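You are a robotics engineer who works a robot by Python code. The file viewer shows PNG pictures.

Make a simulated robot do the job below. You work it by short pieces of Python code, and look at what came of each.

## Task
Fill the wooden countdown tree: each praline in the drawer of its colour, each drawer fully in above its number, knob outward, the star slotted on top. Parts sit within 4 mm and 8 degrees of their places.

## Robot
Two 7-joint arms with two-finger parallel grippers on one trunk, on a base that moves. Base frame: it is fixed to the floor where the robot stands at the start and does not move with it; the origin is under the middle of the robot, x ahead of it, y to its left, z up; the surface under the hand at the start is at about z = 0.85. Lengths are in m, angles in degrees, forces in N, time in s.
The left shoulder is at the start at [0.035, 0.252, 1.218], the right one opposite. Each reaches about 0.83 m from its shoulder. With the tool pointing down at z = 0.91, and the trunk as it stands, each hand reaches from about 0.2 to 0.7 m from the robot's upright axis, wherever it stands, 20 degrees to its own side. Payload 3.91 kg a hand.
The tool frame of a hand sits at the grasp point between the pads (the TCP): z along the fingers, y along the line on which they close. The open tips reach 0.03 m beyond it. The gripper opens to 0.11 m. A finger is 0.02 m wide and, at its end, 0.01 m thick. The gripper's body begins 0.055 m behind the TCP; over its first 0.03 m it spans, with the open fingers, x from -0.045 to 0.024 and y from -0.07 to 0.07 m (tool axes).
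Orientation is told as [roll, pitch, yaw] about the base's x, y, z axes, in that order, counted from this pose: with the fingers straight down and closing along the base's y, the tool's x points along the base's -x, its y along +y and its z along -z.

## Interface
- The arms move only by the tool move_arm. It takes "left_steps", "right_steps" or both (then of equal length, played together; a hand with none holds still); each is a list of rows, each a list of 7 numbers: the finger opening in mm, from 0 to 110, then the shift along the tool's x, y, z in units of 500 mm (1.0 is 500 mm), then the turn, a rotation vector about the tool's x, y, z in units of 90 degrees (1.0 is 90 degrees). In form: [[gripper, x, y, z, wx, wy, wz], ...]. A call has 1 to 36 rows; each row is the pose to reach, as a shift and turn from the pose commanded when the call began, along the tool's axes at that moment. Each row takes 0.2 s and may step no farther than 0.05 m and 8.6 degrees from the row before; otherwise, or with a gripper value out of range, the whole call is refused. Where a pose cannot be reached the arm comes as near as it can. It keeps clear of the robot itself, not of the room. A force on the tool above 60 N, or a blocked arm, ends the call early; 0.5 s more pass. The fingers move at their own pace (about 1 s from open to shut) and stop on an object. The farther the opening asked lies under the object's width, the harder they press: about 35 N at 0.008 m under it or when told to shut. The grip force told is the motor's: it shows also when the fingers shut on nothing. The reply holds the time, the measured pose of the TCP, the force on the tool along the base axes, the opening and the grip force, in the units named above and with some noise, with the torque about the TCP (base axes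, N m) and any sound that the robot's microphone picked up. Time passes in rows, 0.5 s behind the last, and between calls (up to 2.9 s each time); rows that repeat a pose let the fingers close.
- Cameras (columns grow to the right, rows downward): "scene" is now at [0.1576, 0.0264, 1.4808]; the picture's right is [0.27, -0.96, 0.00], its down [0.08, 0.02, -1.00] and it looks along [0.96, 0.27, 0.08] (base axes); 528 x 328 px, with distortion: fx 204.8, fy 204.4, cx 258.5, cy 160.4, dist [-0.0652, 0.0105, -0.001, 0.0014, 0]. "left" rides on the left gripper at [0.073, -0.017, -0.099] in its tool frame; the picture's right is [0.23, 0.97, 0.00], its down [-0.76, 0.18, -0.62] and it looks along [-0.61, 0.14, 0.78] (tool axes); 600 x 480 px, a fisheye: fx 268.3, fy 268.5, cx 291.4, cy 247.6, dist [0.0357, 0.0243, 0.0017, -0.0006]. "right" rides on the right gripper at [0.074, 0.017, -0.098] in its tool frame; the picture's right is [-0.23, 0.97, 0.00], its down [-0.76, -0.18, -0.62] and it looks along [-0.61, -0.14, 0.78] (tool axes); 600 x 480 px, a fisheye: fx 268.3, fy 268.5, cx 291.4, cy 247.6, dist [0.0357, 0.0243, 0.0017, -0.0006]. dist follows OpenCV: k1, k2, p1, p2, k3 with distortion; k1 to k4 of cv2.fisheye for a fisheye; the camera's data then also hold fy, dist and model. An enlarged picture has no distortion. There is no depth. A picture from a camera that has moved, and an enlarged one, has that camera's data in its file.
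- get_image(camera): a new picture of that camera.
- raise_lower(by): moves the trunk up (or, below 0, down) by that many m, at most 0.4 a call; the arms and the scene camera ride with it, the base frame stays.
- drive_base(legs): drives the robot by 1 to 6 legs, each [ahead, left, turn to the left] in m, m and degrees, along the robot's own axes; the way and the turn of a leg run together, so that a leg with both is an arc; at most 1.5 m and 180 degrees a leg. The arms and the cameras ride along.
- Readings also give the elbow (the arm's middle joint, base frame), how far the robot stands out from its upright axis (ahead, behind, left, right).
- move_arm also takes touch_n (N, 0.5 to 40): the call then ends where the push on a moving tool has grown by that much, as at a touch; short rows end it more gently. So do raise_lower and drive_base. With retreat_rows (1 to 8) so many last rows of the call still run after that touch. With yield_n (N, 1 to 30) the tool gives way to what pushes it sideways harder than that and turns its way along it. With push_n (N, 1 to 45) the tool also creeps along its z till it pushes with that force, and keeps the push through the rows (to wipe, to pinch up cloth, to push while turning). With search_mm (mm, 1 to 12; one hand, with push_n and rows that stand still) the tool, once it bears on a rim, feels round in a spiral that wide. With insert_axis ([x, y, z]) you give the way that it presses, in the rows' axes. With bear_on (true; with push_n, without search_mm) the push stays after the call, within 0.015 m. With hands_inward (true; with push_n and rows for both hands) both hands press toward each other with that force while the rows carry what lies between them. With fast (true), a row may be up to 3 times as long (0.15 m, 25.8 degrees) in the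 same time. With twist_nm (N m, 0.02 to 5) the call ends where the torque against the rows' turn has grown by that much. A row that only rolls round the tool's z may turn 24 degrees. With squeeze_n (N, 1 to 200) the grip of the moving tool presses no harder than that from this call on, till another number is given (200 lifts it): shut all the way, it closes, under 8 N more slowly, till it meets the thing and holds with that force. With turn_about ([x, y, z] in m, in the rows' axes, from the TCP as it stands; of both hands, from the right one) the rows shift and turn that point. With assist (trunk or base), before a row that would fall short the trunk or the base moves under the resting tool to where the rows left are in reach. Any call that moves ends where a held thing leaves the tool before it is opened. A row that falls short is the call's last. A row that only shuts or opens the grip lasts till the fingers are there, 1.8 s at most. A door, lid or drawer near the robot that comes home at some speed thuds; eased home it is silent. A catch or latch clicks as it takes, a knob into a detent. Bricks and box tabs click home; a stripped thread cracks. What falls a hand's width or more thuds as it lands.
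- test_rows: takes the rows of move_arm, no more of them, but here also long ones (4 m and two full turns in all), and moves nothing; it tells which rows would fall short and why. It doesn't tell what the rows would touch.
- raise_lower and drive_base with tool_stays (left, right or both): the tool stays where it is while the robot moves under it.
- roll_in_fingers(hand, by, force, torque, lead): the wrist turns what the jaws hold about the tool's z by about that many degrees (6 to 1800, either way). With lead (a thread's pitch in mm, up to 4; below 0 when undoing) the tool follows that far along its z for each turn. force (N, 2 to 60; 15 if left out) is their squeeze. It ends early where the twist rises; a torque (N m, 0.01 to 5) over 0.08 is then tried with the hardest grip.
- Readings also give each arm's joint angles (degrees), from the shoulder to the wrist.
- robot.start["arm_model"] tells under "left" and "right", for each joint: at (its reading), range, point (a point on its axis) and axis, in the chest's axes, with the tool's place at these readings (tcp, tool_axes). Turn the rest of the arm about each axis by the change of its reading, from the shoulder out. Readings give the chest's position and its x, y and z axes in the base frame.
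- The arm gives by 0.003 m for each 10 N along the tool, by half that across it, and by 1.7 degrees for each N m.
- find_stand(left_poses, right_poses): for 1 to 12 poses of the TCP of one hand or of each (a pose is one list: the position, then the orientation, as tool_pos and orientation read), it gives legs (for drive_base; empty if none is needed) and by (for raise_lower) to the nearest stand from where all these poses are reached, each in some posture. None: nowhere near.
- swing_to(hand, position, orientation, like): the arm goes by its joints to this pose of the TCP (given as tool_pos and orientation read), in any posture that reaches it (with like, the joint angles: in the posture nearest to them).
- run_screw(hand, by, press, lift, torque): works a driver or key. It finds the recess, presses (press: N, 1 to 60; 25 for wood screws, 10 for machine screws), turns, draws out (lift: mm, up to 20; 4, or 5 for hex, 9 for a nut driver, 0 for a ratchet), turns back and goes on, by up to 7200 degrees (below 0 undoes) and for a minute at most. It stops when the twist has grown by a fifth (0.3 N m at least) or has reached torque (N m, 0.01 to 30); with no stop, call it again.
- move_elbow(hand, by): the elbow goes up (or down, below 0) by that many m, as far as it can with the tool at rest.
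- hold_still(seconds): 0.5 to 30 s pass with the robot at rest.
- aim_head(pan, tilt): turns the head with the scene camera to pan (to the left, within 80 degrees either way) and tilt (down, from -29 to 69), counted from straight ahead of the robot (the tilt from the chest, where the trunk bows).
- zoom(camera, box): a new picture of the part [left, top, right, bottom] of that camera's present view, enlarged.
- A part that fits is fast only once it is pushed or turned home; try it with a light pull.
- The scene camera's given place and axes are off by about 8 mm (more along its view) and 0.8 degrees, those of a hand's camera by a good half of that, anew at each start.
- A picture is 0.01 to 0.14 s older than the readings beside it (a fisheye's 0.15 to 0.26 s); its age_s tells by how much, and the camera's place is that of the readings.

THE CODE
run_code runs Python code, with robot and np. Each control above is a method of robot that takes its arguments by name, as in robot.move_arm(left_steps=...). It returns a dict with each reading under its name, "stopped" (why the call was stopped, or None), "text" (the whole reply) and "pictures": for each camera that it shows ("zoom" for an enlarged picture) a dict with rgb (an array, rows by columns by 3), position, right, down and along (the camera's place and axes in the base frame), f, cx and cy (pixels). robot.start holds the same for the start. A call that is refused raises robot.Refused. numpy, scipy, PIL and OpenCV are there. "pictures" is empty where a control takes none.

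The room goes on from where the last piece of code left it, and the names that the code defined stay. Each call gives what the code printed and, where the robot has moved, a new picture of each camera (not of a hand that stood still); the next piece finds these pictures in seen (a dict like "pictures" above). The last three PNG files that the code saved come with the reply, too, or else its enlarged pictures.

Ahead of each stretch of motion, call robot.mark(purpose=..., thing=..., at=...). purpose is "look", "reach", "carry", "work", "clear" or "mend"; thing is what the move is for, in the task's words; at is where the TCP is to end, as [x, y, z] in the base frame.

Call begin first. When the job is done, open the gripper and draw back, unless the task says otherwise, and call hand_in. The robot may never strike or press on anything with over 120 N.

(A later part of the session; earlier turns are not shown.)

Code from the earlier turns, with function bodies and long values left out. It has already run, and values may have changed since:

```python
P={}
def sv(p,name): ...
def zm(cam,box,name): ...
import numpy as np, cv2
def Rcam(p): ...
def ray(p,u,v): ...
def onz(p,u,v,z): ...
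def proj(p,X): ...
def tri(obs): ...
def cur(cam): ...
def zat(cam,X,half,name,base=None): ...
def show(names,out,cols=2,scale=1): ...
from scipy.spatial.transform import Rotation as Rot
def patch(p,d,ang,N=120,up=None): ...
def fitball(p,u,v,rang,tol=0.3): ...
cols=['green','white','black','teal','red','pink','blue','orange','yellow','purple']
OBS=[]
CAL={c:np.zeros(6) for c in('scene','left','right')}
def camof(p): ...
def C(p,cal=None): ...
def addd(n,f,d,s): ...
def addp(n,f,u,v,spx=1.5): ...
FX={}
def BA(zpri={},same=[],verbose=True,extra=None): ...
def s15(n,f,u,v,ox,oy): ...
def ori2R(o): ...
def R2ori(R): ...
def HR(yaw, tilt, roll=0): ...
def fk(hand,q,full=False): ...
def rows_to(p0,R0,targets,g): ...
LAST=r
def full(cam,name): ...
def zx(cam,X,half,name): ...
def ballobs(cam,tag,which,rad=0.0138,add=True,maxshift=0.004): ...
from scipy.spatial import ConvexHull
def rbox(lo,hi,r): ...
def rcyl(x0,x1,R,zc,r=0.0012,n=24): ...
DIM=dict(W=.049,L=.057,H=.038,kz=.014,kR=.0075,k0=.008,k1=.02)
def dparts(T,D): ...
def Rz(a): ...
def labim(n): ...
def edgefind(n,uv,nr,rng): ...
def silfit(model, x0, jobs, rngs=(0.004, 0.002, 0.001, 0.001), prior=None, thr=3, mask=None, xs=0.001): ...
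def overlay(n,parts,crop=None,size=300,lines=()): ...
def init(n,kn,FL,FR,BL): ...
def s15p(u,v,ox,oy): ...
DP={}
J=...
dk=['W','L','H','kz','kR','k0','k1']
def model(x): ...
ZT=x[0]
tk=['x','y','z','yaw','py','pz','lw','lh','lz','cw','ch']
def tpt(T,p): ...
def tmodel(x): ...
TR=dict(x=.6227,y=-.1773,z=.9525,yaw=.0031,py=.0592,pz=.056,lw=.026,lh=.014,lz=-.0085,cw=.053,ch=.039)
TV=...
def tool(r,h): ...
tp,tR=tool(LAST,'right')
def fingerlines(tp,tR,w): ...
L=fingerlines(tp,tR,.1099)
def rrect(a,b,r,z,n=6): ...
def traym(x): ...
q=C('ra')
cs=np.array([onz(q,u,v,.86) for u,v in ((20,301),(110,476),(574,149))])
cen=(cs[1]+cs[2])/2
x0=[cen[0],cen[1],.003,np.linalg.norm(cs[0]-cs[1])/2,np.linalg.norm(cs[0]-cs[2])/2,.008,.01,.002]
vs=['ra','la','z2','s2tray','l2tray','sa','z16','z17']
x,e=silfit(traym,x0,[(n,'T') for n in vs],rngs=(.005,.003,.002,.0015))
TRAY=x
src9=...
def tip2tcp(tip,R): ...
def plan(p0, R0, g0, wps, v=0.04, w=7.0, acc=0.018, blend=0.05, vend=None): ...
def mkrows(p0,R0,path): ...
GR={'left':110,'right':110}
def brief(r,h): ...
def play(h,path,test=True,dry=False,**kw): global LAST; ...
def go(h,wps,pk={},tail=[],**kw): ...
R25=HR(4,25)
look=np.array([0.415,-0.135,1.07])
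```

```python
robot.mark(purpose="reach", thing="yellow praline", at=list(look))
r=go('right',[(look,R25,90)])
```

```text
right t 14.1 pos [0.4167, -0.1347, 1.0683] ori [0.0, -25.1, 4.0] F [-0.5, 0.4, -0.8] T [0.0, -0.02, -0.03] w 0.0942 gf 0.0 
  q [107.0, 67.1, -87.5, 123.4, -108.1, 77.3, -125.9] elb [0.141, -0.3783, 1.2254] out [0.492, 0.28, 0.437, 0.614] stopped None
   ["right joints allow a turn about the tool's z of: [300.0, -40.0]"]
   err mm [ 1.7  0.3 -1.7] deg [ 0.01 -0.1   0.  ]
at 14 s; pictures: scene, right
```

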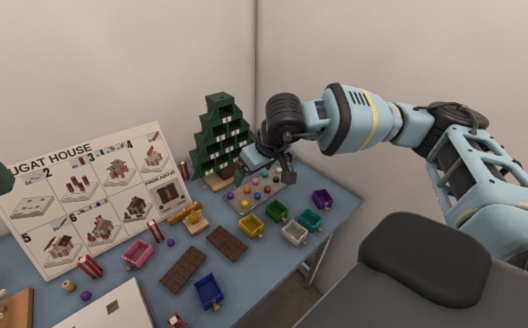

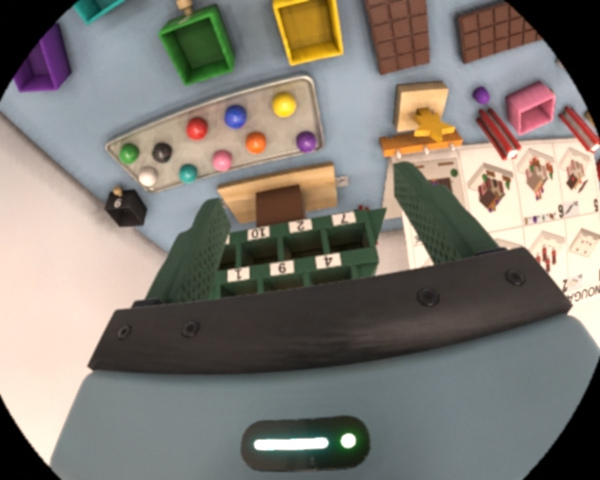

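```python
src10='''
def dome(R,hc,n=24):
    t=np.linspace(0,2*np.pi,n,endpoint=False); o=[]
    for r,z in [(R-.0012,0),(R,.0012)]+[(R*np.cos(a),hc+R*np.sin(a)) for a in np.radians([0,15,30,45,60,75,87])]:
        o.append(np.stack([r*np.cos(t),r*np.sin(t),np.full(n,z)],1))
    return np.concatenate(o)
def world(G,keys):
    o={}
    need={k.split(':')[0] for k in keys}
    if 'b' in need: dm=dome(G['bR'],G['bh'])
    if 't' in need: tm=tmodel([G['t'+k] for k in tk])
    if 'd' in need or 'k' in need: db,dkn=dparts((np.eye(3),np.zeros(3)),{k:G['D'+k] for k in dk})
    for k in keys:
        a,c=k.split(':')
        if a=='b': o[k]=dm+[G['bx'+c],G['by'+c],G['bz']]
        elif a=='t': o[k]=tm[c]
        elif a in 'dk': o[k]=(db if a=='d' else dkn)@Rz(G['da'+c]*1000).T+[G['dx'+c],G['dy'+c],G['zt']]
        elif a=='y': o[k]=traym([G['y%d'%i] for i in range(8)])['T']+[0,0,G['zt']-ZT]
    return o
def measure(n,pts,rg,thr=3):
    q=C(n); uv=proj(q,pts); h=ConvexHull(uv).vertices; cen=pts.mean(0)
    a=uv[h];b=uv[np.roll(h,-1)];Ls=np.linalg.norm(b-a,axis=1); cum=np.r_[0,np.cumsum(Ls)]
    s=np.linspace(0,cum[-1],int(np.clip(cum[-1]/6,20,48)),endpoint=False); j=np.searchsorted(cum,s,'right')-1; w=(s-cum[j])/Ls[j]
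    i0=h[j];i1=np.roll(h,-1)[j]; X=pts[i0]*(1-w[:,None])+pts[i1]*w[:,None]; u=proj(q,X)
    t=(b-a)[j]/Ls[j,None]; nr=np.stack([t[:,1],-t[:,0]],1)
    dd=cen-q['position']; e1=np.cross(dd,[.1,.2,1]);e1/=np.linalg.norm(e1);e2=np.cross(dd,e1);e2/=np.linalg.norm(e2)
    Jm=proj(q,[cen+.001*e1,cen+.001*e2])-proj(q,cen); mpp=.001/np.sqrt(abs(np.linalg.det(Jm)))
    off,gs,ok=edgefind(n,u,nr,max(rg/mpp,2)); ok&=gs>thr
    return i0[ok],i1[ok],w[ok],nr[ok],(u+nr*off[:,None])[ok],mpp,np.linalg.norm(dd)
def vkey(n): return (P[n]['cam'],)+tuple(np.round(P[n]['position'],3))+tuple(np.round(P[n]['along'],2))
VW={}
def C(p,cal=None):
    if isinstance(p,str): p=P[p]
    e=CAL[p['cam']]+VW.get(p.get('view'),0); R=Rcam(p); q=dict(p); Rt=R@Rot.from_rotvec(e[3:]).as_matrix()
    q['position']=np.array(p['position'])+R@e[:3]; q['right'],q['down'],q['along']=Rt.T
    return q
VREG=[]
def viewof(n):
    p=P[n]
    if 'view' not in p:
        for i,(c,pos,al) in enumerate(VREG):
            if c==p['cam'] and np.linalg.norm(pos-p['position'])<.0012 and np.linalg.norm(al-p['along'])<.004: p['view']=i;break
        else: VREG.append((p['cam'],np.array(p['position']),np.array(p['along']))); p['view']=len(VREG)-1
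    return p['view']
def GBA(jobs,rngs=(.0015,.001),fixcal=False,free=None,verbose=True):
    keys=sorted({k for n,k in jobs}); pics=sorted({n for n,k in jobs}); views=sorted({viewof(n) for n in pics}); cams=['scene','left','right']
    W0=world(G,keys); cat=lambda W:np.concatenate([W[k] for k in keys]); base=cat(W0); offs=dict(zip(keys,np.r_[0,np.cumsum([len(W0[k]) for k in keys])]))
    Rn=np.array([Rcam(P[n]) for n in pics]); tn=np.array([P[n]['position'] for n in pics]); K=np.array([[P[n]['f'],P[n]['cx'],P[n]['cy']] for n in pics]); ci=np.array([cams.index(P[n]['cam']) for n in pics]); vi=np.array([views.index(P[n]['view']) for n in pics])
    pri=np.array([[.006,.006,.009]+[np.radians(.7)]*3,[.004,.004,.005]+[np.radians(.45)]*3,[.004,.004,.005]+[np.radians(.45)]*3]); vp=np.array([0.0003]*3+[np.radians(0.06)]*3)
    for rg in rngs:
        W0=world(G,keys); base=cat(W0); D=[]
        for ji,(n,k) in enumerate(jobs):
            i0,i1,w,nr,tg,mpp,dist=measure(n,W0[k],rg); m=len(w)
            if m<6: continue
            sg=np.hypot(.00012,.0003*dist)*np.sqrt(m/3)
            D.append((i0+offs[k],i1+offs[k],w,nr,tg,np.full(m,mpp),np.full(m,pics.index(n)),np.full(m,sg),np.full(m,ji)))
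        i0,i1,w,nr,tg,mpp,pi,sg,ji=[np.concatenate(a) for a in zip(*D)]
        for it in range(4):
            base=cat(world(G,keys)); E=np.array([CAL[c] for c in cams]); V=np.array([VW.get(v,np.zeros(6)) for v in views])
            def rs(B,e):
                X=B[i0]*(1-w[:,None])+B[i1]*w[:,None]; Rt=Rn@Rot.from_rotvec(e[:,3:]).as_matrix(); tt=tn+np.einsum('nij,nj->ni',Rn,e[:,:3])
                c=np.einsum('nji,nj->ni',Rt[pi],X-tt[pi]); uv=c[:,:2]/c[:,2:]*K[pi,:1]+K[pi,1:]
                return ((uv-tg)*nr).sum(1)*mpp
            e=E[ci]+V[vi]; r0=rs(base,e); h=1e-6
            Jc=np.stack([(rs(base,e+np.eye(6)[j]*h)-r0)/h for j in range(6)],1)
            if it==0:
                gk=[];dB=[]
                for k in (free or list(G)):
                    G2=dict(G);G2[k]+=h; d=cat(world(G2,keys))-base
                    if abs(d).max()>0: gk.append(k); dB.append(d)
            Jg=np.stack([(rs(base+d,e)-r0)/h for d in dB],1)
            Jm=np.zeros((len(r0),18+6*len(views)+len(gk))); ar=np.arange(len(r0))
            for j in range(6):
                if not fixcal: Jm[ar,6*ci[pi]+j]=Jc[:,j]
                Jm[ar,18+6*vi[pi]+j]=Jc[:,j]
            Jm[:,18+6*len(views):]=Jg
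            fs=max(.0004,rg*.3); wt=1/np.sqrt(1+(r0/fs)**2)/sg
            ps=np.r_[pri.ravel(),np.tile(vp,len(views)),np.full(len(gk),.02)]; pv=np.r_[E.ravel()*(not fixcal),V.ravel(),np.zeros(len(gk))]
            A=Jm*wt[:,None]; H=A.T@A+np.diag(1/ps**2); dx=-np.linalg.solve(H,A.T@(r0*wt)+pv/ps**2)
            for i,c in enumerate(cams): CAL[c]=CAL[c]+dx[6*i:6*i+6]
            for i,v in enumerate(views): VW[v]=V[i]+dx[18+6*i:24+6*i]
            for k,d in zip(gk,dx[18+6*len(views):]): G[k]+=d
    sd=np.sqrt(np.diag(np.linalg.inv(H)))
    if verbose:
        if not fixcal:
            for i,c in enumerate(cams): print(c,(CAL[c][:3]*1000).round(1),np.degrees(CAL[c][3:]).round(2),'sd',(sd[6*i:6*i+3]*1000).round(1),np.degrees(sd[6*i+3:6*i+6]).round(2))
        for v in views[-8:]: print(' view',v,VREG[v][0],(VW[v][:3]*1000).round(1),np.degrees(VW[v][3:]).round(2),'med',round(float(np.median(abs(r0[vi[pi]==views.index(v)])))*1000,2))
        print(' '.join(f'{k}={G[k]*1000:.1f}({s*1000:.1f})' for k,s in zip(gk,sd[18+6*len(views):])))
    return {jobs[j]:round(float(np.median(abs(r0[ji==j])))*1000,2) for j in np.unique(ji)}
def shoot(cam,key,tag,margin=1.6):
    b=cur(cam); b['cam']=cam; pts=world(G,[key])[key] if isinstance(key,str) else key; bc=C(b); uv=proj(bc,pts)
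    half=max((uv.max(0)-uv.min(0)).max()/2*margin,b['rgb'].shape[0]/12)
    n=tag if not isinstance(key,str) else tag+'_'+key.replace(':','')
    zat(cam,pts.mean(0),min(half,b['rgb'].shape[0]/2-1),n,base=bc); viewof(n); return n
def ovj(jobs,out,size=200,cols=8):
    W=world(G,[k for n,k in jobs]); show([overlay(n,[W[k]],1.4,size) for n,k in jobs],out,cols=cols)
'''
exec(src10)
G={'zt':ZT,'bR':.0135,'bh':.009,'bz':ZT+.002}
for c in cols: G['bx'+c],G['by'+c]=FX['b_'+c][:2]
for k in tk: G['t'+k]=TR[k]
for k in dk: G['D'+k]=DIM[k]
for c in DP: G['dx'+c],G['dy'+c],G['da'+c]=DP[c][0],DP[c][1],DP[c][2]/1000
for i in range(8): G['y%d'%i]=TRAY[i]
JOBS=[(n,s+':'+k) for k in J for n in J[k] for s in 'dk' if not(k=='red' and s=='k')]+[(n,'t:'+s+'%d'%c) for n in TV for c in TV[n] for s in 'LC']+[(n,'y:T') for n in vs]
JOBS+=[(n,'b:'+c) for n,c,d,ra in OBS if c not in('white',)]+[(f'{t}_{c}','b:'+c) for t in('s2','l2','r2') for c in cols if f'{t}_{c}' in P]
res=GBA(JOBS)
new=[]
for k in ['b:'+c for c in cols]+['t:L%d'%c for c in (7,2,10,4,9,1)]+['t:C7','t:C2','d:green','d:yellow','d:black','d:pink','y:T']: new.append((shoot('right',k,'r3'),k))
ovj(new,'o1')
print(P[new[0][0]]['position'],P[new[-1][0]]['position'],seen['right']['position'])
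```

```text
scene [-3.2 -4.5 10.3] [ 0.51  0.04 -1.16] sd [0.5 1.9 1.7] [0.05 0.09 0.09]
left [ 5.  -0.5 -0.1] [ 0.43 -0.28  0.03] sd [0.6 1.7 2. ] [0.06 0.09 0.1 ]
right [-6.9  7.1  5.5] [-0.41 -0.44 -0.57] sd [0.7 1.7 2. ] [0.07 0.09 0.1 ]
 view 0 left [-0.2 -0.   0.1] [ 0.   -0.02 -0.04] med 0.14
 view 1 left [ 0.3  0.  -0.1] [0.01 0.01 0.04] med 0.1
 view 2 right [ 0.2 -0.   0.1] [ 0.02  0.05 -0.02] med 0.11
 view 3 right [-0.2  0.1 -0.1] [-0.03 -0.06  0.01] med 0.14
 view 4 scene [-0.  0.  0.] [ 0.01  0.02 -0.01] med 0.15
 view 5 scene [ 0.   0.  -0.1] [ 0.01 -0.01 -0.  ] med 0.12
 view 6 scene [ 0.  -0.1  0. ] [-0.02 -0.    0.  ] med 0.17
zt=851.9(2.5) bR=12.9(0.0) bh=9.8(0.2) bz=855.7(2.5) bxgreen=500.2(1.3) bygreen=-356.1(1.3) bxblack=515.3(1.3) byblack=-311.7(1.3) bxteal=563.6(1.3) byteal=-295.2(1.3) bxred=493.8(1.2) byred=-250.6(1.2) bxpink=553.4(1.2) bypink=-238.9(1.2) bxblue=490.3(1.1) byblue=-200.7(1.1) bxorange=535.2(1.2) byorange=-187.3(1.1) bxyellow=486.5(1.0) byyellow=-143.5(1.0) bxpurple=548.0(1.1) bypurple=-124.2(1.1) tx=625.2(1.3) ty=-177.9(1.2) tz=951.1(2.5) tyaw=3.0(0.1) tpy=59.2(0.1) tpz=57.0(0.1) tlw=30.6(0.1) tlh=17.1(0.1) tlz=-8.5(0.1) tcw=51.2(0.1) tch=39.1(0.1) DW=49.5(0.1) DL=57.6(0.1) DH=36.4(0.2) Dkz=10.1(0.2) DkR=6.3(0.0) Dk0=8.0(0.1) Dk1=15.9(0.1) dxyellow=369.3(0.8) dyyellow=-110.8(0.8) dayellow=5.6(0.2) dxgreen=366.3(0.9) dygreen=-208.8(0.9) dagreen=2.2(0.2) dxwhite=272.3(0.8) dywhite=-198.3(0.8) dawhite=6.6(0.2) dxteal=276.0(0.9) dyteal=-270.4(0.9) dateal=6.4(0.2) dxpurple=312.8(1.1) dypurple=-358.9(1.1) dapurple=-23.9(0.2) dxblack=572.1(1.5) dyblack=-427.4(1.6) dablack=-11.5(0.3) dxblue=280.7(0.6) dyblue=82.7(0.5) dablue=-2.2(0.2) dxpink=490.2(1.0) dypink=219.2(0.9) dapink=-58.3(0.2) dxred=616.7(1.6) dyred=545.9(1.5) dared=23.1(0.5)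 y0=521.9(1.2) y1=-243.4(1.2) y2=4.2(0.1) y3=57.5(0.2) y4=140.1(0.4) y5=10.7(0.5) y6=12.3(0.7) y7=5.1(0.3)
[ 0.3073 -0.1236  1.1243] [ 0.3073 -0.1236  1.1243] [ 0.3073 -0.1236  1.1243]
at 14 s; pictures: o1.png
```

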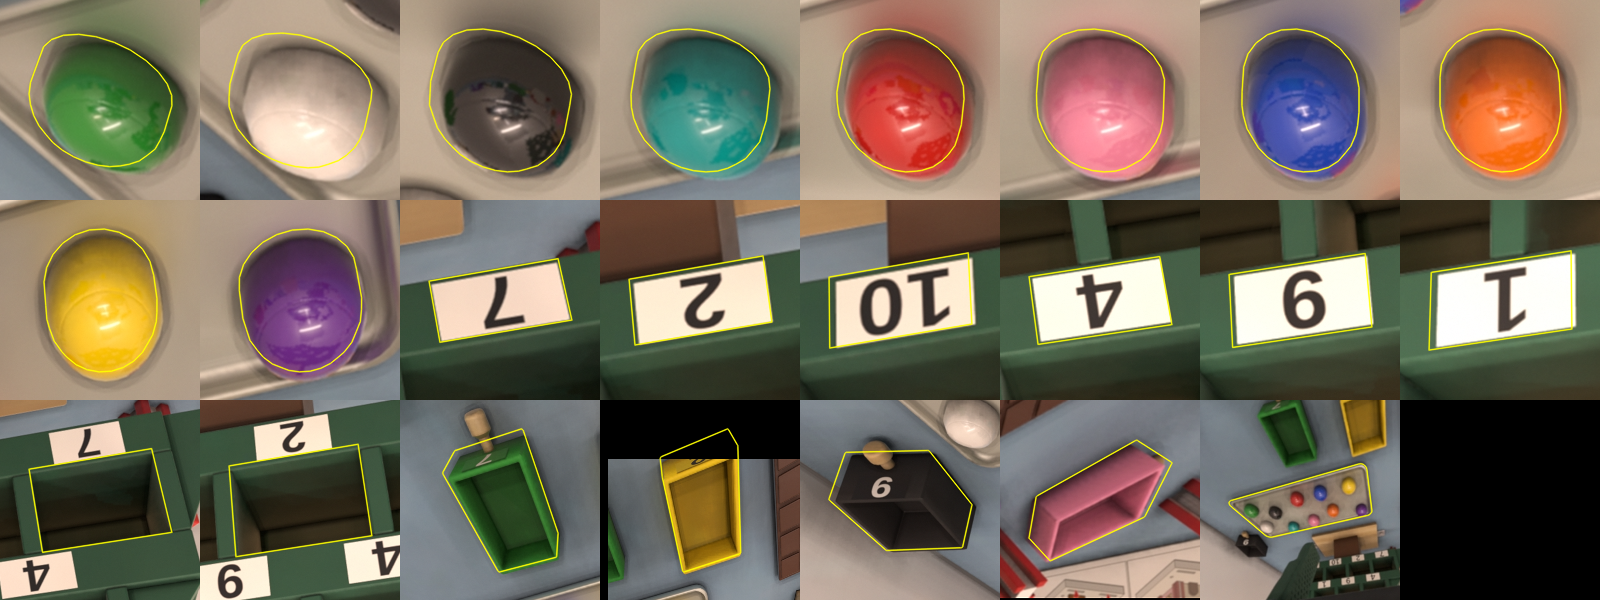

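```python
s=src10
s=s.replace("""    q['position']=np.array(p['position'])+R@e[:3]; q['right'],q['down'],q['along']=Rt.T
    return q
VREG=[]""","""    pos=np.array(p['position'])+R@e[:3]; st=ST.get(p.get('stand',STAND),np.zeros(3)); Q=Rot.from_rotvec([0,0,st[2]]).as_matrix()
    q['position']=Q@pos+[st[0],st[1],0]; q['right'],q['down'],q['along']=(Q@Rt).T
    return q""").replace("VW={}\n","")
s=s.replace("def rs(B,e):","def rs(B,e,ds=np.zeros(3)):").replace("                c=np.einsum('nji,nj->ni',Rt[pi],X-tt[pi])","""                st=np.array([ST.get(P[n]['stand'],np.zeros(3)) for n in pics])+ds; Q=Rot.from_rotvec(st*[0,0,1]).as_matrix(); Rt=Q@Rt; tt=np.einsum('nij,nj->ni',Q,tt)+st*[1,1,0]
                c=np.einsum('nji,nj->ni',Rt[pi],X-tt[pi])""")
s=s.replace("            fs=max(","""            sts=sorted({P[n]['stand'] for n in pics}-{REF}); si=np.array([P[n]['stand'] for n in pics])[pi]
            Js=np.stack([(rs(base,e,np.eye(3)[j]*h)-r0)/h for j in range(3)],1); Jm=np.hstack([Jm]+[Js*(si==t)[:,None] for t in sts])
            fs=max(""")
s=s.replace("np.full(len(gk),.02)]; pv=np.r_[E.ravel()*(not fixcal),V.ravel(),np.zeros(len(gk))]","np.full(len(gk),.02),np.tile([.003,.003,.004],len(sts))]; pv=np.r_[E.ravel()*(not fixcal),V.ravel(),np.zeros(len(gk)),np.ravel([ST.get(t,np.zeros(3)) for t in sts])]")
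s=s.replace("G[k]+=d\n","G[k]+=d\n            for i,t in enumerate(sts): ST[t]=ST.get(t,np.zeros(3))+dx[18+6*len(views)+len(gk)+3*i:][:3]\n")
s=s.replace("        for v in views[-8:]","        print('stands',{t:(ST[t]*1000).round(1) for t in ST},(sd[18+6*len(views)+len(gk):]*1000).round(1))\n        for v in views[-6:]")
s=s.replace("    if 'view' not in p:","    p.setdefault('stand',STAND)\n    if 'view' not in p:")
ST={};STAND=1;REF=1
src10=s; exec(src10)
for n in P:
    if 'cam' in P[n]:
        pos=P[n]['position']; c=P[n]['cam']
        P[n]['stand']=0 if ((c=='scene' and pos[1]<0.08) or (c=='left' and pos[1]<0.1) or (c=='right' and pos[2]>1.3 and pos[1]<-0.1)) else 1
new2=[(shoot('scene',k,'s3'),k) for k in ['t:L6','t:C6','t:L8','t:L3','t:L4','t:L9','t:L7','b:white','b:yellow']]
JOBS+=[j for j in new if j[1] not in('d:yellow',)]
res=GBA(JOBS,rngs=(.003,.002,.001))
ovj(new+new2,'o1')
```

```text
scene [-3.4 -7.   8.7] [ 0.51 -0.07 -1.24] sd [0.5 1.1 1. ] [0.05 0.08 0.08]
left [ 5.8  2.3 -1.7] [ 0.44 -0.19 -0.08] sd [0.7 1.  1.2] [0.06 0.08 0.09]
right [-7.5 10.6  3.9] [-0.27 -0.34 -0.64] sd [0.7 1.1 1.2] [0.06 0.08 0.08]
stands {0: array([ 0.4, -0.5, -0.3])} [0.5 0.4 0.8]
 view 2 right [ 0.3 -0.   0.1] [-0.02  0.07 -0.03] med 0.13
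 view 3 right [-0.1  0.   0.1] [-0.09 -0.05 -0.03] med 0.15
 view 4 scene [-0.  0.  0.] [ 0.02  0.01 -0.01] med 0.15
 view 5 scene [-0.   0.  -0.1] [ 0.01 -0.01  0.01] med 0.13
 view 6 scene [ 0.  -0.1  0. ] [-0.02 -0.   -0.01] med 0.18
 view 7 right [-0.2  0.1 -0.1] [ 0.11 -0.03  0.05] med 0.19
zt=851.7(1.7) bR=13.0(0.0) bh=9.8(0.1) bz=855.7(1.7) bxgreen=503.9(1.1) bygreen=-357.5(1.2) bxwhite=551.6(1.1) bywhite=-356.4(1.3) bxblack=518.9(1.0) byblack=-312.7(1.2) bxteal=567.5(1.0) byteal=-296.1(1.2) bxred=497.2(0.9) byred=-251.5(1.1) bxpink=557.0(1.0) bypink=-239.5(1.1) bxblue=493.5(0.9) byblue=-201.3(1.0) bxorange=538.7(0.9) byorange=-187.8(1.1) bxyellow=489.6(0.8) byyellow=-143.8(1.0) bxpurple=551.5(0.9) bypurple=-124.3(1.1) tx=629.3(0.9) ty=-178.2(1.2) tz=951.4(1.6) tyaw=3.1(0.1) tpy=59.5(0.1) tpz=57.3(0.1) tlw=30.6(0.1) tlh=16.9(0.1) tlz=-8.5(0.1) tcw=51.5(0.1) tch=39.3(0.1) DW=49.8(0.1) DL=57.9(0.1) DH=36.7(0.2) Dkz=10.3(0.2) DkR=6.3(0.0) Dk0=8.1(0.1) Dk1=16.0(0.1) dxyellow=371.7(0.7) dyyellow=-111.2(0.8) dayellow=5.7(0.2) dxgreen=368.8(0.8) dygreen=-209.7(0.9) dagreen=2.4(0.2) dxwhite=274.4(0.8) dywhite=-199.5(0.8) dawhite=6.7(0.2) dxteal=278.2(0.9) dyteal=-271.9(0.9) dateal=6.5(0.2) dxpurple=315.4(1.0) dypurple=-360.8(1.0) dapurple=-23.8(0.2) dxblack=576.4(1.2) dyblack=-429.0(1.4) dablack=-11.3(0.3) dxblue=282.1(0.6) dyblue=83.2(0.7) dablue=-2.1(0.2) dxpink=492.5(0.7) dypink=220.8(0.9) dapink=-58.1(0.2) dxred=619.0(1.2) dyred=549.7(1.2) dared=23.2(0.5) y0=525.5(1.0) y1=-244.4(1.1) y2=4.4(0.1) y3=58.0(0.1) y4=141.0(0.3) y5=10.5(0.4) y6=12.5(0.6) y7=6.1(20.0)
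at 14 s; pictures: o1.png
```

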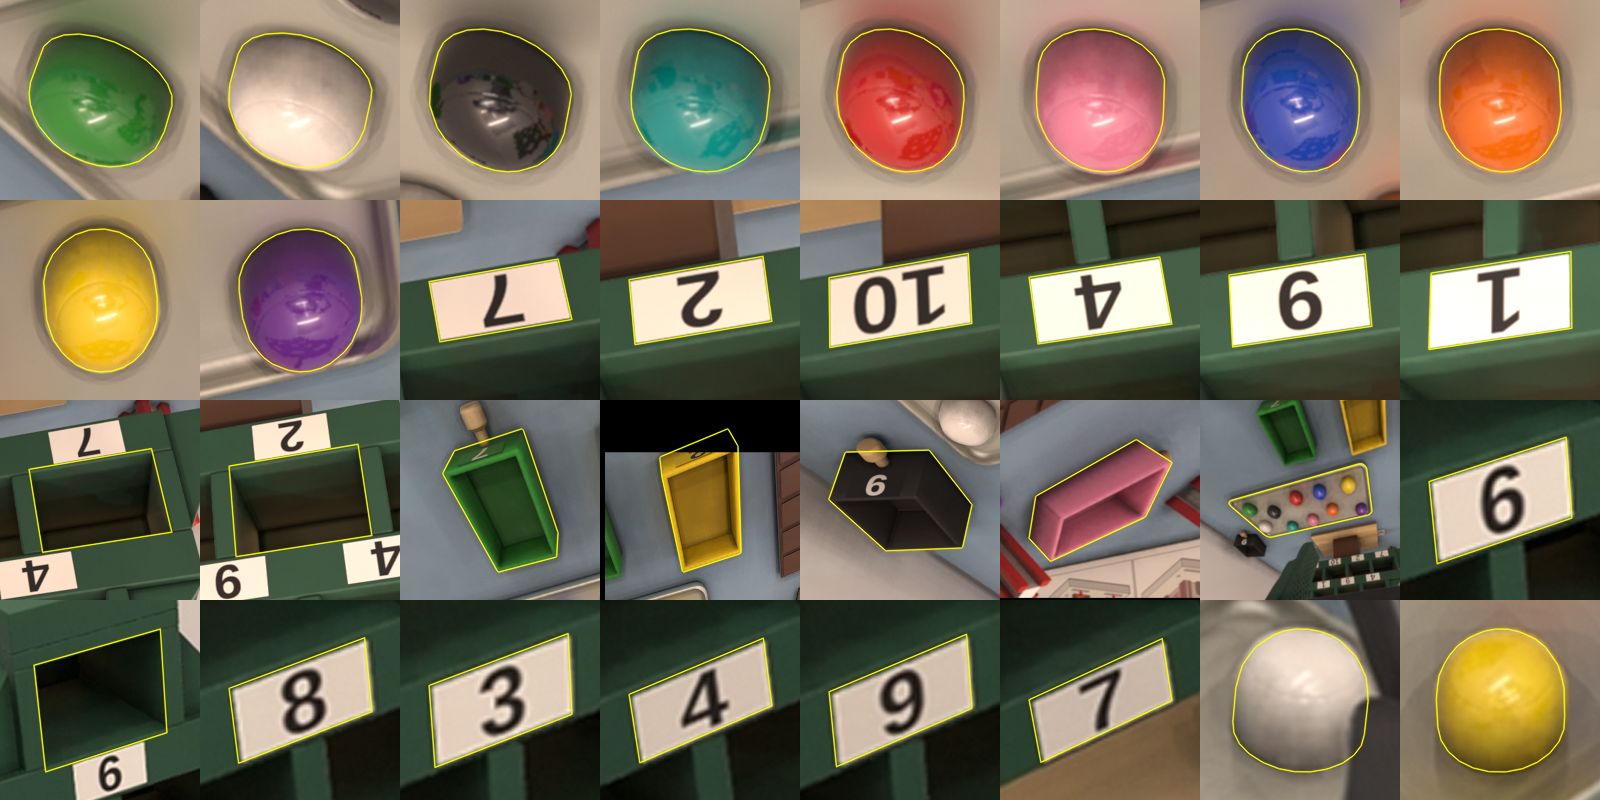

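```python
def ball(c): return np.array([G['bx'+c],G['by'+c],G['bz']])
Rg=HR(5,25)
tipg=ball('yellow')+[0.0015,0,0.007]
pre=tip2tcp(tipg,Rg)-Rg[:,2]*0.045
robot.mark(purpose="reach", thing="yellow praline", at=list(tip2tcp(tipg,Rg)))
r=go('right',[(pre+(-Rg[:,2])*0.04,Rg,40),(pre,Rg,40)])
new=[]
for k in ['b:'+c for c in cols]+['y:T','d:black']: new.append((shoot('right',k,'r4'),k))
ovj(new,'o1',cols=6)
```

```text
right t 15.9 pos [0.4579, -0.1471, 0.9304] ori [-0.1, -24.8, 4.9] F [-0.2, -0.1, -0.2] T [-0.03, 0.01, 0.03] w 0.0399 gf 0.1 
  q [96.1, 61.8, -96.7, 110.2, -120.7, 60.2, -127.5] elb [0.1662, -0.3635, 1.1785] out [0.533, 0.28, 0.436, 0.601] stopped None
   ["right joints allow a turn about the tool's z of: [350.0, -50.0]"]
   err mm [-1.6 -0.5 -0.3] deg [-0.11  0.19 -0.14]
at 16 s; pictures: scene, right, o1.png
```

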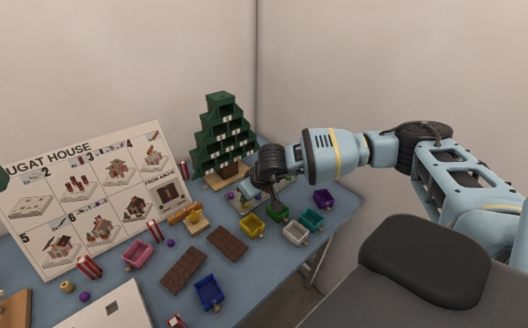

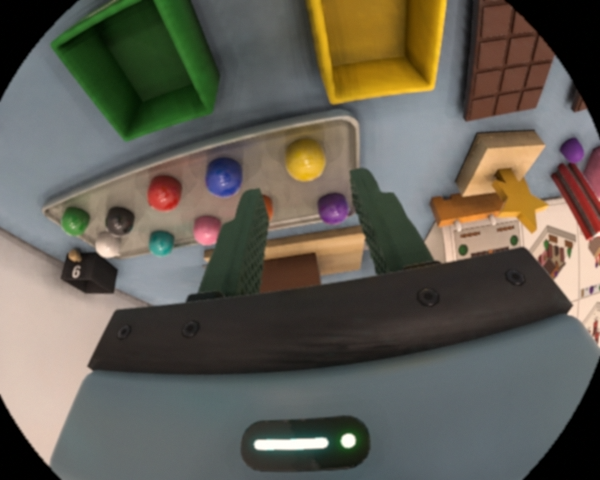

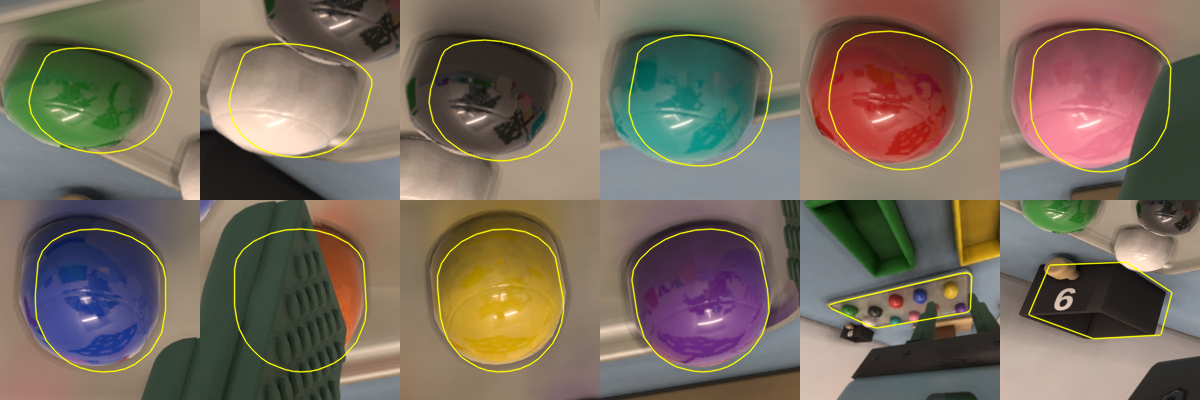

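```python
JOBS+=[j for j in new if j[1] not in('b:orange','b:white','y:T')]
for i in range(2): res=GBA(JOBS,rngs=(.005,.003,.002) if i==0 else (.0015,.001),verbose=(i==1))
ovj(new,'o1',cols=6)
tp,tR=tool(LAST,'right')
zx('right',tp+tR@[0,0,.015],75,'fc')
L=fingerlines(tp,tR,LAST['right_grip_width'])
show([overlay('fc',[],1.2,900,lines=L)],'o2')
```

```text
scene [-3.3 -6.4  9.5] [ 0.46  0.06 -1.13] sd [0.5 1.  0.9] [0.05 0.07 0.07]
left [ 4.9  1.7 -0.8] [ 0.5  -0.28  0.08] sd [0.6 0.9 1.1] [0.06 0.07 0.08]
right [-7.5 10.4  4.5] [-0.17 -0.43 -0.52] sd [0.7 1.  1. ] [0.05 0.07 0.06]
stands {0: array([-0. , -0.3, -0.6])} [0.4 0.4 0.8]
 view 3 right [-0.1 -0.1  0.1] [-0.08 -0.05 -0.02] med 0.15
 view 4 scene [0.1 0.1 0.1] [0.03 0.   0.01] med 0.15
 view 5 scene [-0.1  0.  -0.1] [ 0.01  0.01 -0.01] med 0.13
 view 6 scene [-0.  -0.1  0. ] [-0.04 -0.01 -0.01] med 0.18
 view 7 right [-0.3 -0.  -1.5] [ 0.17 -0.13  0.02] med 0.2
 view 9 right [0.2 0.3 1.2] [-0.07  0.13  0.  ] med 0.17
zt=852.2(1.5) bR=13.0(0.0) bh=9.8(0.1) bz=856.2(1.4) bxgreen=500.6(0.9) bygreen=-357.3(1.0) bxwhite=548.5(1.0) bywhite=-356.0(1.0) bxblack=515.8(0.9) byblack=-312.7(1.0) bxteal=564.2(0.9) byteal=-296.2(1.0) bxred=494.4(0.8) byred=-251.6(0.9) bxpink=554.0(0.8) bypink=-239.9(1.0) bxblue=491.0(0.8) byblue=-201.6(0.9) bxorange=535.9(0.8) byorange=-188.2(0.9) bxyellow=487.3(0.7) byyellow=-144.3(0.9) bxpurple=548.9(0.7) bypurple=-125.0(0.9) tx=626.6(0.8) ty=-179.0(1.0) tz=951.2(1.4) tyaw=2.9(0.1) tpy=59.3(0.1) tpz=57.2(0.1) tlw=30.5(0.1) tlh=16.9(0.1) tlz=-8.5(0.1) tcw=51.4(0.1) tch=39.3(0.1) DW=49.6(0.1) DL=57.7(0.1) DH=36.5(0.1) Dkz=10.3(0.2) DkR=6.3(0.0) Dk0=8.1(0.1) Dk1=16.0(0.1) dxyellow=369.8(0.7) dyyellow=-111.4(0.7) dayellow=5.5(0.2) dxgreen=366.7(0.7) dygreen=-209.6(0.8) dagreen=2.2(0.2) dxwhite=272.6(0.7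) dywhite=-199.2(0.7) dawhite=6.5(0.2) dxteal=276.2(0.8) dyteal=-271.4(0.8) dateal=6.3(0.2) dxpurple=312.9(0.9) dypurple=-360.1(0.8) dapurple=-24.0(0.2) dxblack=572.6(1.0) dyblack=-428.6(1.1) dablack=-11.5(0.3) dxblue=281.2(0.5) dyblue=82.7(0.6) dablue=-2.3(0.1) dxpink=491.3(0.6) dypink=219.2(0.8) dapink=-58.3(0.2) dxred=618.5(1.0) dyred=546.5(1.0) dared=23.0(0.4) y0=522.6(0.8) y1=-244.6(1.0) y2=4.2(0.1) y3=57.7(0.1) y4=140.5(0.2) y5=10.4(0.4) y6=12.5(0.6) y7=7.1(20.0)
at 16 s; pictures: o1.png, o2.png
```

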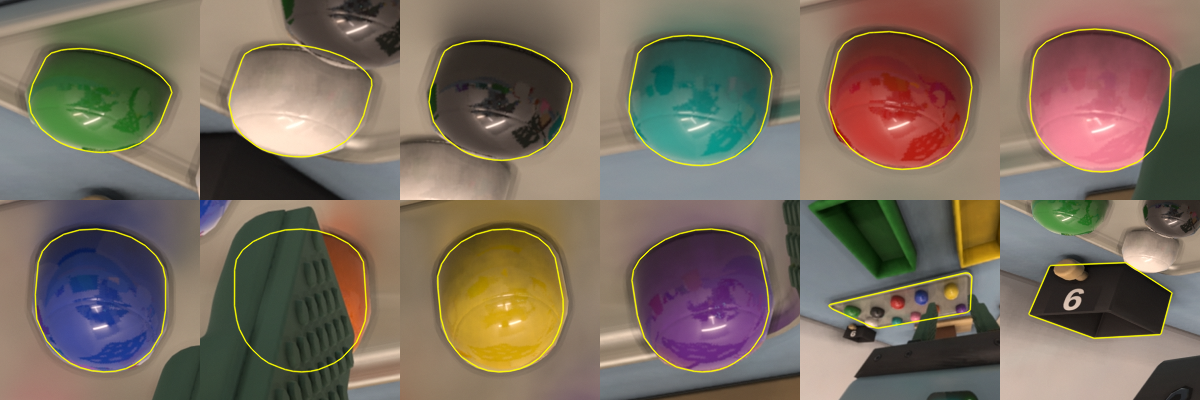

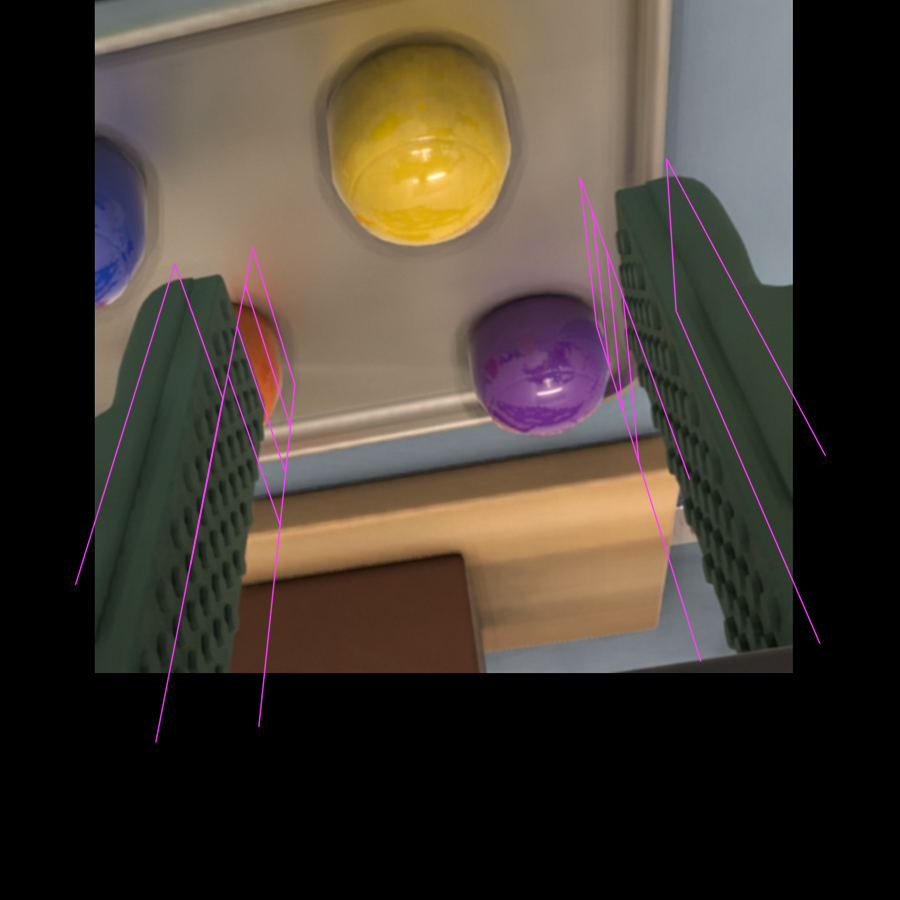

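```python
print(P['fc']['age_s'],P['fc']['position'],P['r4_byellow']['position'], LAST['chest position'],LAST['robot x, y, heading'])
r=robot.hold_still(seconds=0.5); LAST=r; brief(r,'right'); print(r['chest position'],r['robot x, y, heading'])
tp,tR=tool(LAST,'right')
zx('right',tp+tR@[0,0,.015],75,'fc2'); print(P['fc2']['age_s'],P['fc2']['position'])
zx('scene',tp+tR@[0,0,.0],28,'fs2')
L=fingerlines(tp,tR,LAST['right_grip_width'])
n=shoot('right','b:yellow','r5')
show([overlay('fc2',[world(G,['b:yellow'])['b:yellow']],1.2,700,lines=L),overlay('fs2',[],2,700,lines=L)],'o2')
```

```text
0.256 [ 0.3482 -0.1388  0.9879] [ 0.3482 -0.1388  0.9879] [-0.0337, 0.1695, 1.2225] [-0.0519, 0.1715, 0.0]
right t 16.4 pos [0.4578, -0.147, 0.9305] ori [-0.1, -24.8, 4.9] F [-0.7, 0.6, -0.3] T [0.03, -0.02, -0.01] w 0.0399 gf 0.1 
  q [96.1, 61.8, -96.7, 110.3, -120.7, 60.2, -127.5] elb [0.1662, -0.3635, 1.1785] out [0.532, 0.28, 0.437, 0.601] stopped None
[-0.0337, 0.1696, 1.2225] [-0.0518, 0.1715, 0.0]
0.231 [ 0.3481 -0.1387  0.988 ]
at 16 s; pictures: scene, o2.png
```

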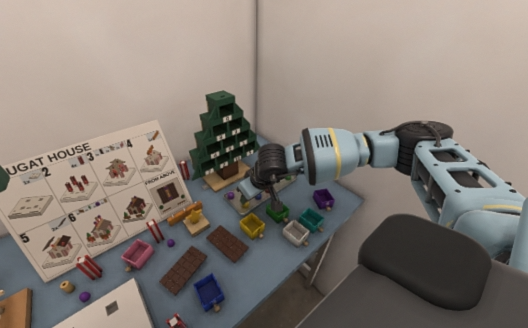

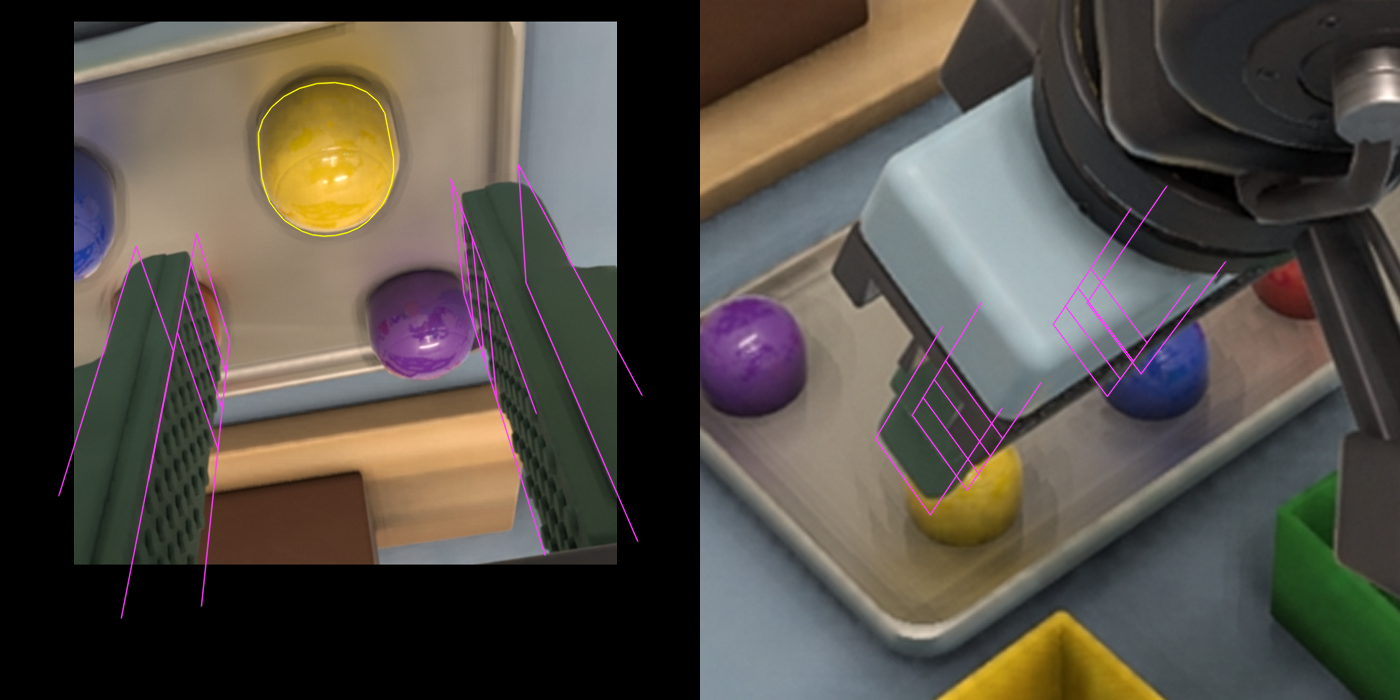

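```python
s=src10.replace("np.tile(vp,len(views))","np.concatenate([vp*VS.get(v,1) for v in views])")
s=s.replace("if c==p['cam'] and np.linalg.norm(pos-p['position'])<.0012","if i not in VS and c==p['cam'] and np.linalg.norm(pos-p['position'])<.0012")
src10=s; VS={7:8,9:8}; exec(src10)
new=[]
for k in ['b:'+c for c in cols]+['y:T','d:black']: new.append((shoot('right',k,'r5'),k))
JOBS=[j for j in JOBS if not j[0].startswith('r4')]+[j for j in new if j[1] not in('b:orange','b:white','y:T','b:pink')]
new2=[(shoot('scene',k,'s5'),k) for k in ['t:L6','t:C6','t:L8','t:L3','t:L4','t:L9','t:L7','t:L1','t:L2','t:L10','t:L5','t:C8','t:C3']]
JOBS+=new2
for i in range(2): res=GBA(JOBS,rngs=(.003,.002) if i==0 else (.0015,.001),verbose=(i==1))
ovj(new+new2,'o1',cols=9,size=160)
show([overlay('fc2',[world(G,['b:yellow'])['b:yellow']],1.2,700,lines=L),overlay('fs2',[],2,700,lines=L)],'o2')
```

```text
scene [-3.  -2.2 12.5] [ 0.49  0.03 -1.14] sd [0.5 1.1 1. ] [0.04 0.08 0.07]
left [ 4.7 -2.3  2.5] [ 0.47 -0.26  0.05] sd [0.6 1.  1.2] [0.06 0.08 0.09]
right [-7.4  5.7  8.2] [-0.35 -0.4  -0.56] sd [0.8 1.1 1.2] [0.06 0.07 0.08]
stands {0: array([-0.2,  0.2, -0.7])} [0.4 0.4 0.7]
 view 4 scene [-0.   0.1 -0. ] [ 0.01  0.   -0.01] med 0.15
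 view 5 scene [ 0.   0.1 -0.2] [-0.    0.01 -0.01] med 0.13
 view 6 scene [-0.  -0.1  0.2] [-0.02 -0.01 -0.02] med 0.18
 view 7 right [-0.1  1.  -4. ] [ 0.43 -0.15  0.03] med 0.17
 view 10 right [-0.1  0.2  0.1] [-0.03  0.01 -0.01] med 0.18
 view 11 scene [0. 0. 0.] [ 0.01 -0.    0.02] med 0.12
zt=848.6(1.6) bR=13.0(0.0) bh=9.7(0.1) bz=852.4(1.5) bxgreen=499.8(1.0) bygreen=-356.1(1.0) bxwhite=547.4(1.0) bywhite=-355.0(1.1) bxblack=514.9(0.9) byblack=-311.6(1.0) bxteal=563.2(0.9) byteal=-295.2(1.1) bxred=493.4(0.8) byred=-250.7(1.0) bxpink=553.0(0.9) bypink=-238.9(1.0) bxblue=490.0(0.8) byblue=-200.8(0.9) bxorange=534.9(0.8) byorange=-187.4(1.0) bxyellow=486.3(0.7) byyellow=-143.6(0.9) bxpurple=547.8(0.7) bypurple=-124.3(1.0) tx=625.1(0.8) ty=-178.1(1.1) tz=947.4(1.5) tyaw=2.9(0.1) tpy=59.2(0.1) tpz=57.1(0.1) tlw=30.4(0.1) tlh=16.8(0.1) tlz=-8.4(0.1) tcw=51.2(0.1) tch=39.2(0.1) DW=49.5(0.1) DL=57.6(0.1) DH=36.4(0.1) Dkz=10.2(0.2) DkR=6.3(0.0) Dk0=8.0(0.1) Dk1=15.9(0.1) dxyellow=369.0(0.7) dyyellow=-110.8(0.8) dayellow=5.5(0.2) dxgreen=365.9(0.8) dygreen=-208.8(0.8) dagreen=2.2(0.2) dxwhite=272.0(0.8) dywhite=-198.3(0.7) dawhite=6.5(0.2) dxteal=275.6(0.9) dyteal=-270.3(0.8) dateal=6.4(0.2) dxpurple=312.3(1.0) dypurple=-358.8(0.9) dapurple=-24.0(0.2) dxblack=571.5(1.1) dyblack=-427.2(1.2) dablack=-11.5(0.3) dxblue=280.4(0.5) dyblue=82.7(0.6) dablue=-2.3(0.1) dxpink=489.9(0.7) dypink=219.1(0.8) dapink=-58.3(0.2) dxred=616.6(1.1) dyred=545.7(1.1) dared=23.1(0.4) y0=521.5(0.9) y1=-243.6(1.0) y2=4.2(0.1) y3=57.6(0.1) y4=140.2(0.2) y5=10.3(0.4) y6=12.4(0.6) y7=7.1(20.0)
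at 16 s; pictures: o1.png, o2.png
```

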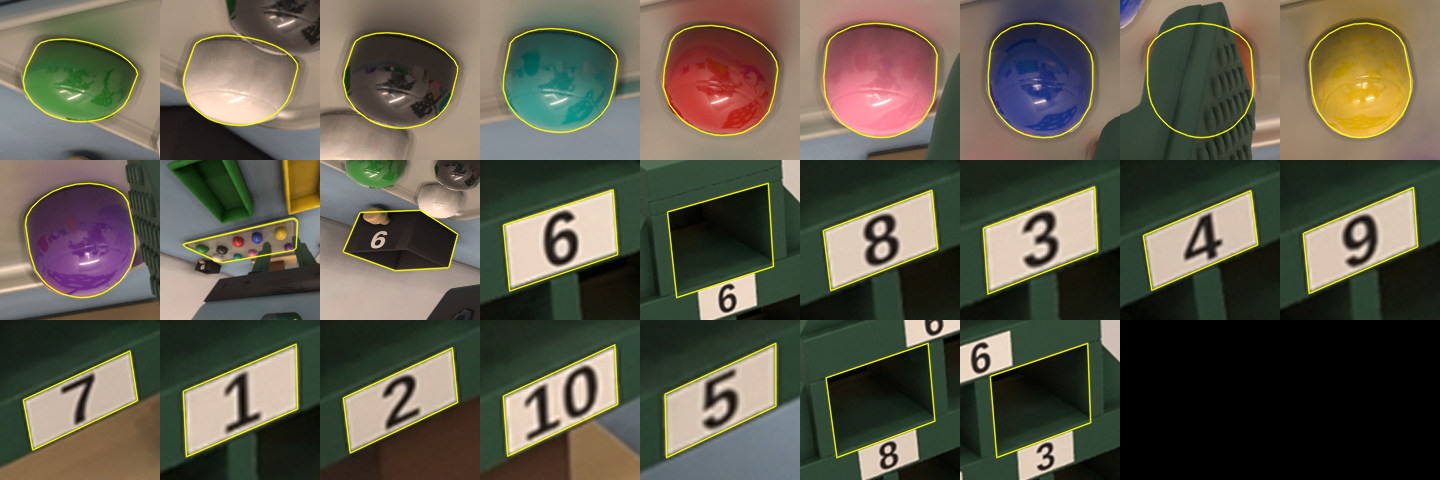

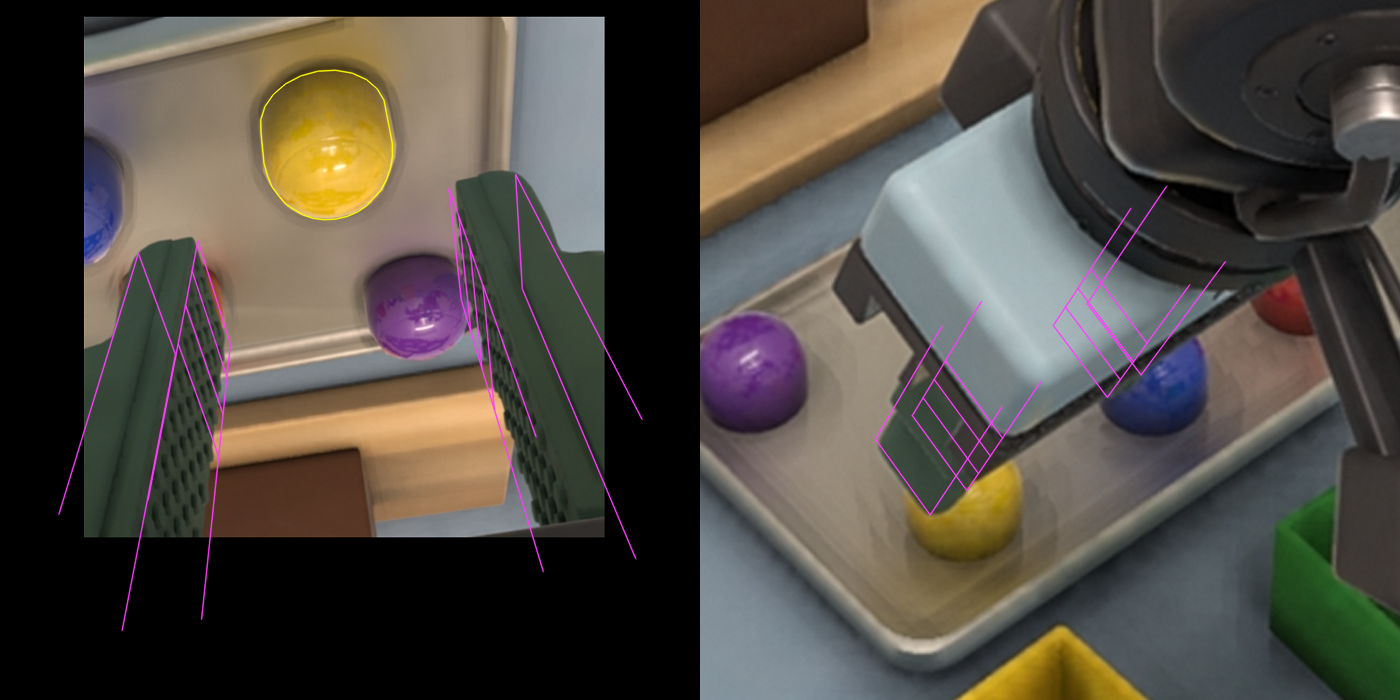

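```python
s=src10.replace("np.full(len(gk),.02),","[PRI.get(k,(0,.02))[1] for k in gk],").replace("V.ravel(),np.zeros(len(gk)),","V.ravel(),[G[k]-PRI[k][0] if k in PRI else 0 for k in gk],")
src10=s; PRI={'zt':(.8498,.0007)}; exec(src10)
res=GBA(JOBS,rngs=(.001,))
Rg=HR(5,25)
tipg=ball('yellow')+[0.002,0,0.0075]
tg=tip2tcp(tipg,Rg)
robot.mark(purpose="reach", thing="yellow praline", at=list(tg))
r=go('right',[(tg,Rg,40)],pk=dict(acc=.012),tail=[0],squeeze_n=8)
```

```text
scene [-3.  -2.9 12. ] [ 0.48  0.04 -1.13] sd [0.5 0.7 0.6] [0.04 0.07 0.07]
left [ 4.7 -1.7  1.8] [ 0.48 -0.27  0.06] sd [0.6 0.7 0.7] [0.06 0.07 0.08]
right [-7.3  6.4  7.5] [-0.34 -0.42 -0.55] sd [0.8 0.6 0.7] [0.06 0.07 0.07]
stands {0: array([-0.3,  0.2, -0.7])} [0.4 0.4 0.7]
 view 4 scene [-0.   0.1 -0. ] [ 0.02  0.   -0.01] med 0.15
 view 5 scene [-0.   0.1 -0.2] [-0.    0.01 -0.01] med 0.13
 view 6 scene [-0.  -0.1  0.2] [-0.02 -0.01 -0.02] med 0.18
 view 7 right [-0.1  1.1 -3.9] [ 0.42 -0.16  0.03] med 0.18
 view 10 right [-0.1  0.2  0.1] [-0.04  0.02 -0.02] med 0.17
 view 11 scene [0. 0. 0.] [ 0.01 -0.    0.02] med 0.12
zt=849.6(0.6) bR=13.0(0.0) bh=9.7(0.1) bz=853.4(0.7) bxgreen=499.4(0.8) bygreen=-356.1(1.0) bxwhite=547.1(0.9) bywhite=-355.0(1.1) bxblack=514.6(0.8) byblack=-311.6(1.0) bxteal=562.9(0.8) byteal=-295.2(1.1) bxred=493.1(0.7) byred=-250.7(1.0) bxpink=552.7(0.7) bypink=-239.0(1.0) bxblue=489.7(0.7) byblue=-200.8(0.9) bxorange=534.6(0.7) byorange=-187.4(1.0) bxyellow=486.0(0.6) byyellow=-143.6(0.9) bxpurple=547.5(0.6) bypurple=-124.4(1.0) tx=624.8(0.7) ty=-178.2(1.1) tz=948.4(0.6) tyaw=2.9(0.1) tpy=59.2(0.1) tpz=57.0(0.1) tlw=30.4(0.1) tlh=16.8(0.1) tlz=-8.4(0.1) tcw=51.2(0.1) tch=39.2(0.1) DW=49.5(0.1) DL=57.6(0.1) DH=36.4(0.1) Dkz=10.2(0.2) DkR=6.3(0.0) Dk0=8.0(0.1) Dk1=15.9(0.1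) dxyellow=368.7(0.6) dyyellow=-110.8(0.8) dayellow=5.5(0.2) dxgreen=365.6(0.7) dygreen=-208.7(0.8) dagreen=2.2(0.2) dxwhite=271.8(0.7) dywhite=-198.3(0.7) dawhite=6.5(0.2) dxteal=275.4(0.8) dyteal=-270.3(0.8) dateal=6.4(0.2) dxpurple=312.1(0.9) dypurple=-358.7(0.9) dapurple=-24.0(0.2) dxblack=571.1(0.9) dyblack=-427.1(1.2) dablack=-11.6(0.3) dxblue=280.3(0.5) dyblue=82.7(0.6) dablue=-2.3(0.1) dxpink=489.8(0.6) dypink=218.9(0.8) dapink=-58.3(0.2) dxred=616.5(1.1) dyred=545.4(1.0) dared=23.0(0.4) y0=521.2(0.8) y1=-243.6(1.0) y2=4.2(0.1) y3=57.6(0.1) y4=140.1(0.2) y5=10.3(0.4) y6=12.4(0.6) y7=7.1(20.0)
right t 19.9 pos [0.4743, -0.144, 0.89] ori [0.3, -25.1, 4.8] F [-0.1, -0.4, -0.5] T [0.0, 0.05, 0.02] w 0.0001 gf 20.0 
  q [91.9, 57.9, -97.5, 103.8, -123.4, 55.2, -127.5] elb [0.1813, -0.3496, 1.1608] out [0.547, 0.28, 0.437, 0.589] stopped None
   ["right joints allow a turn about the tool's z of: [350.0, -50.0]"]
   err mm [-1.1  0.7  1.9] deg [ 0.28 -0.08 -0.07]
at 20 s; pictures: scene, right
```

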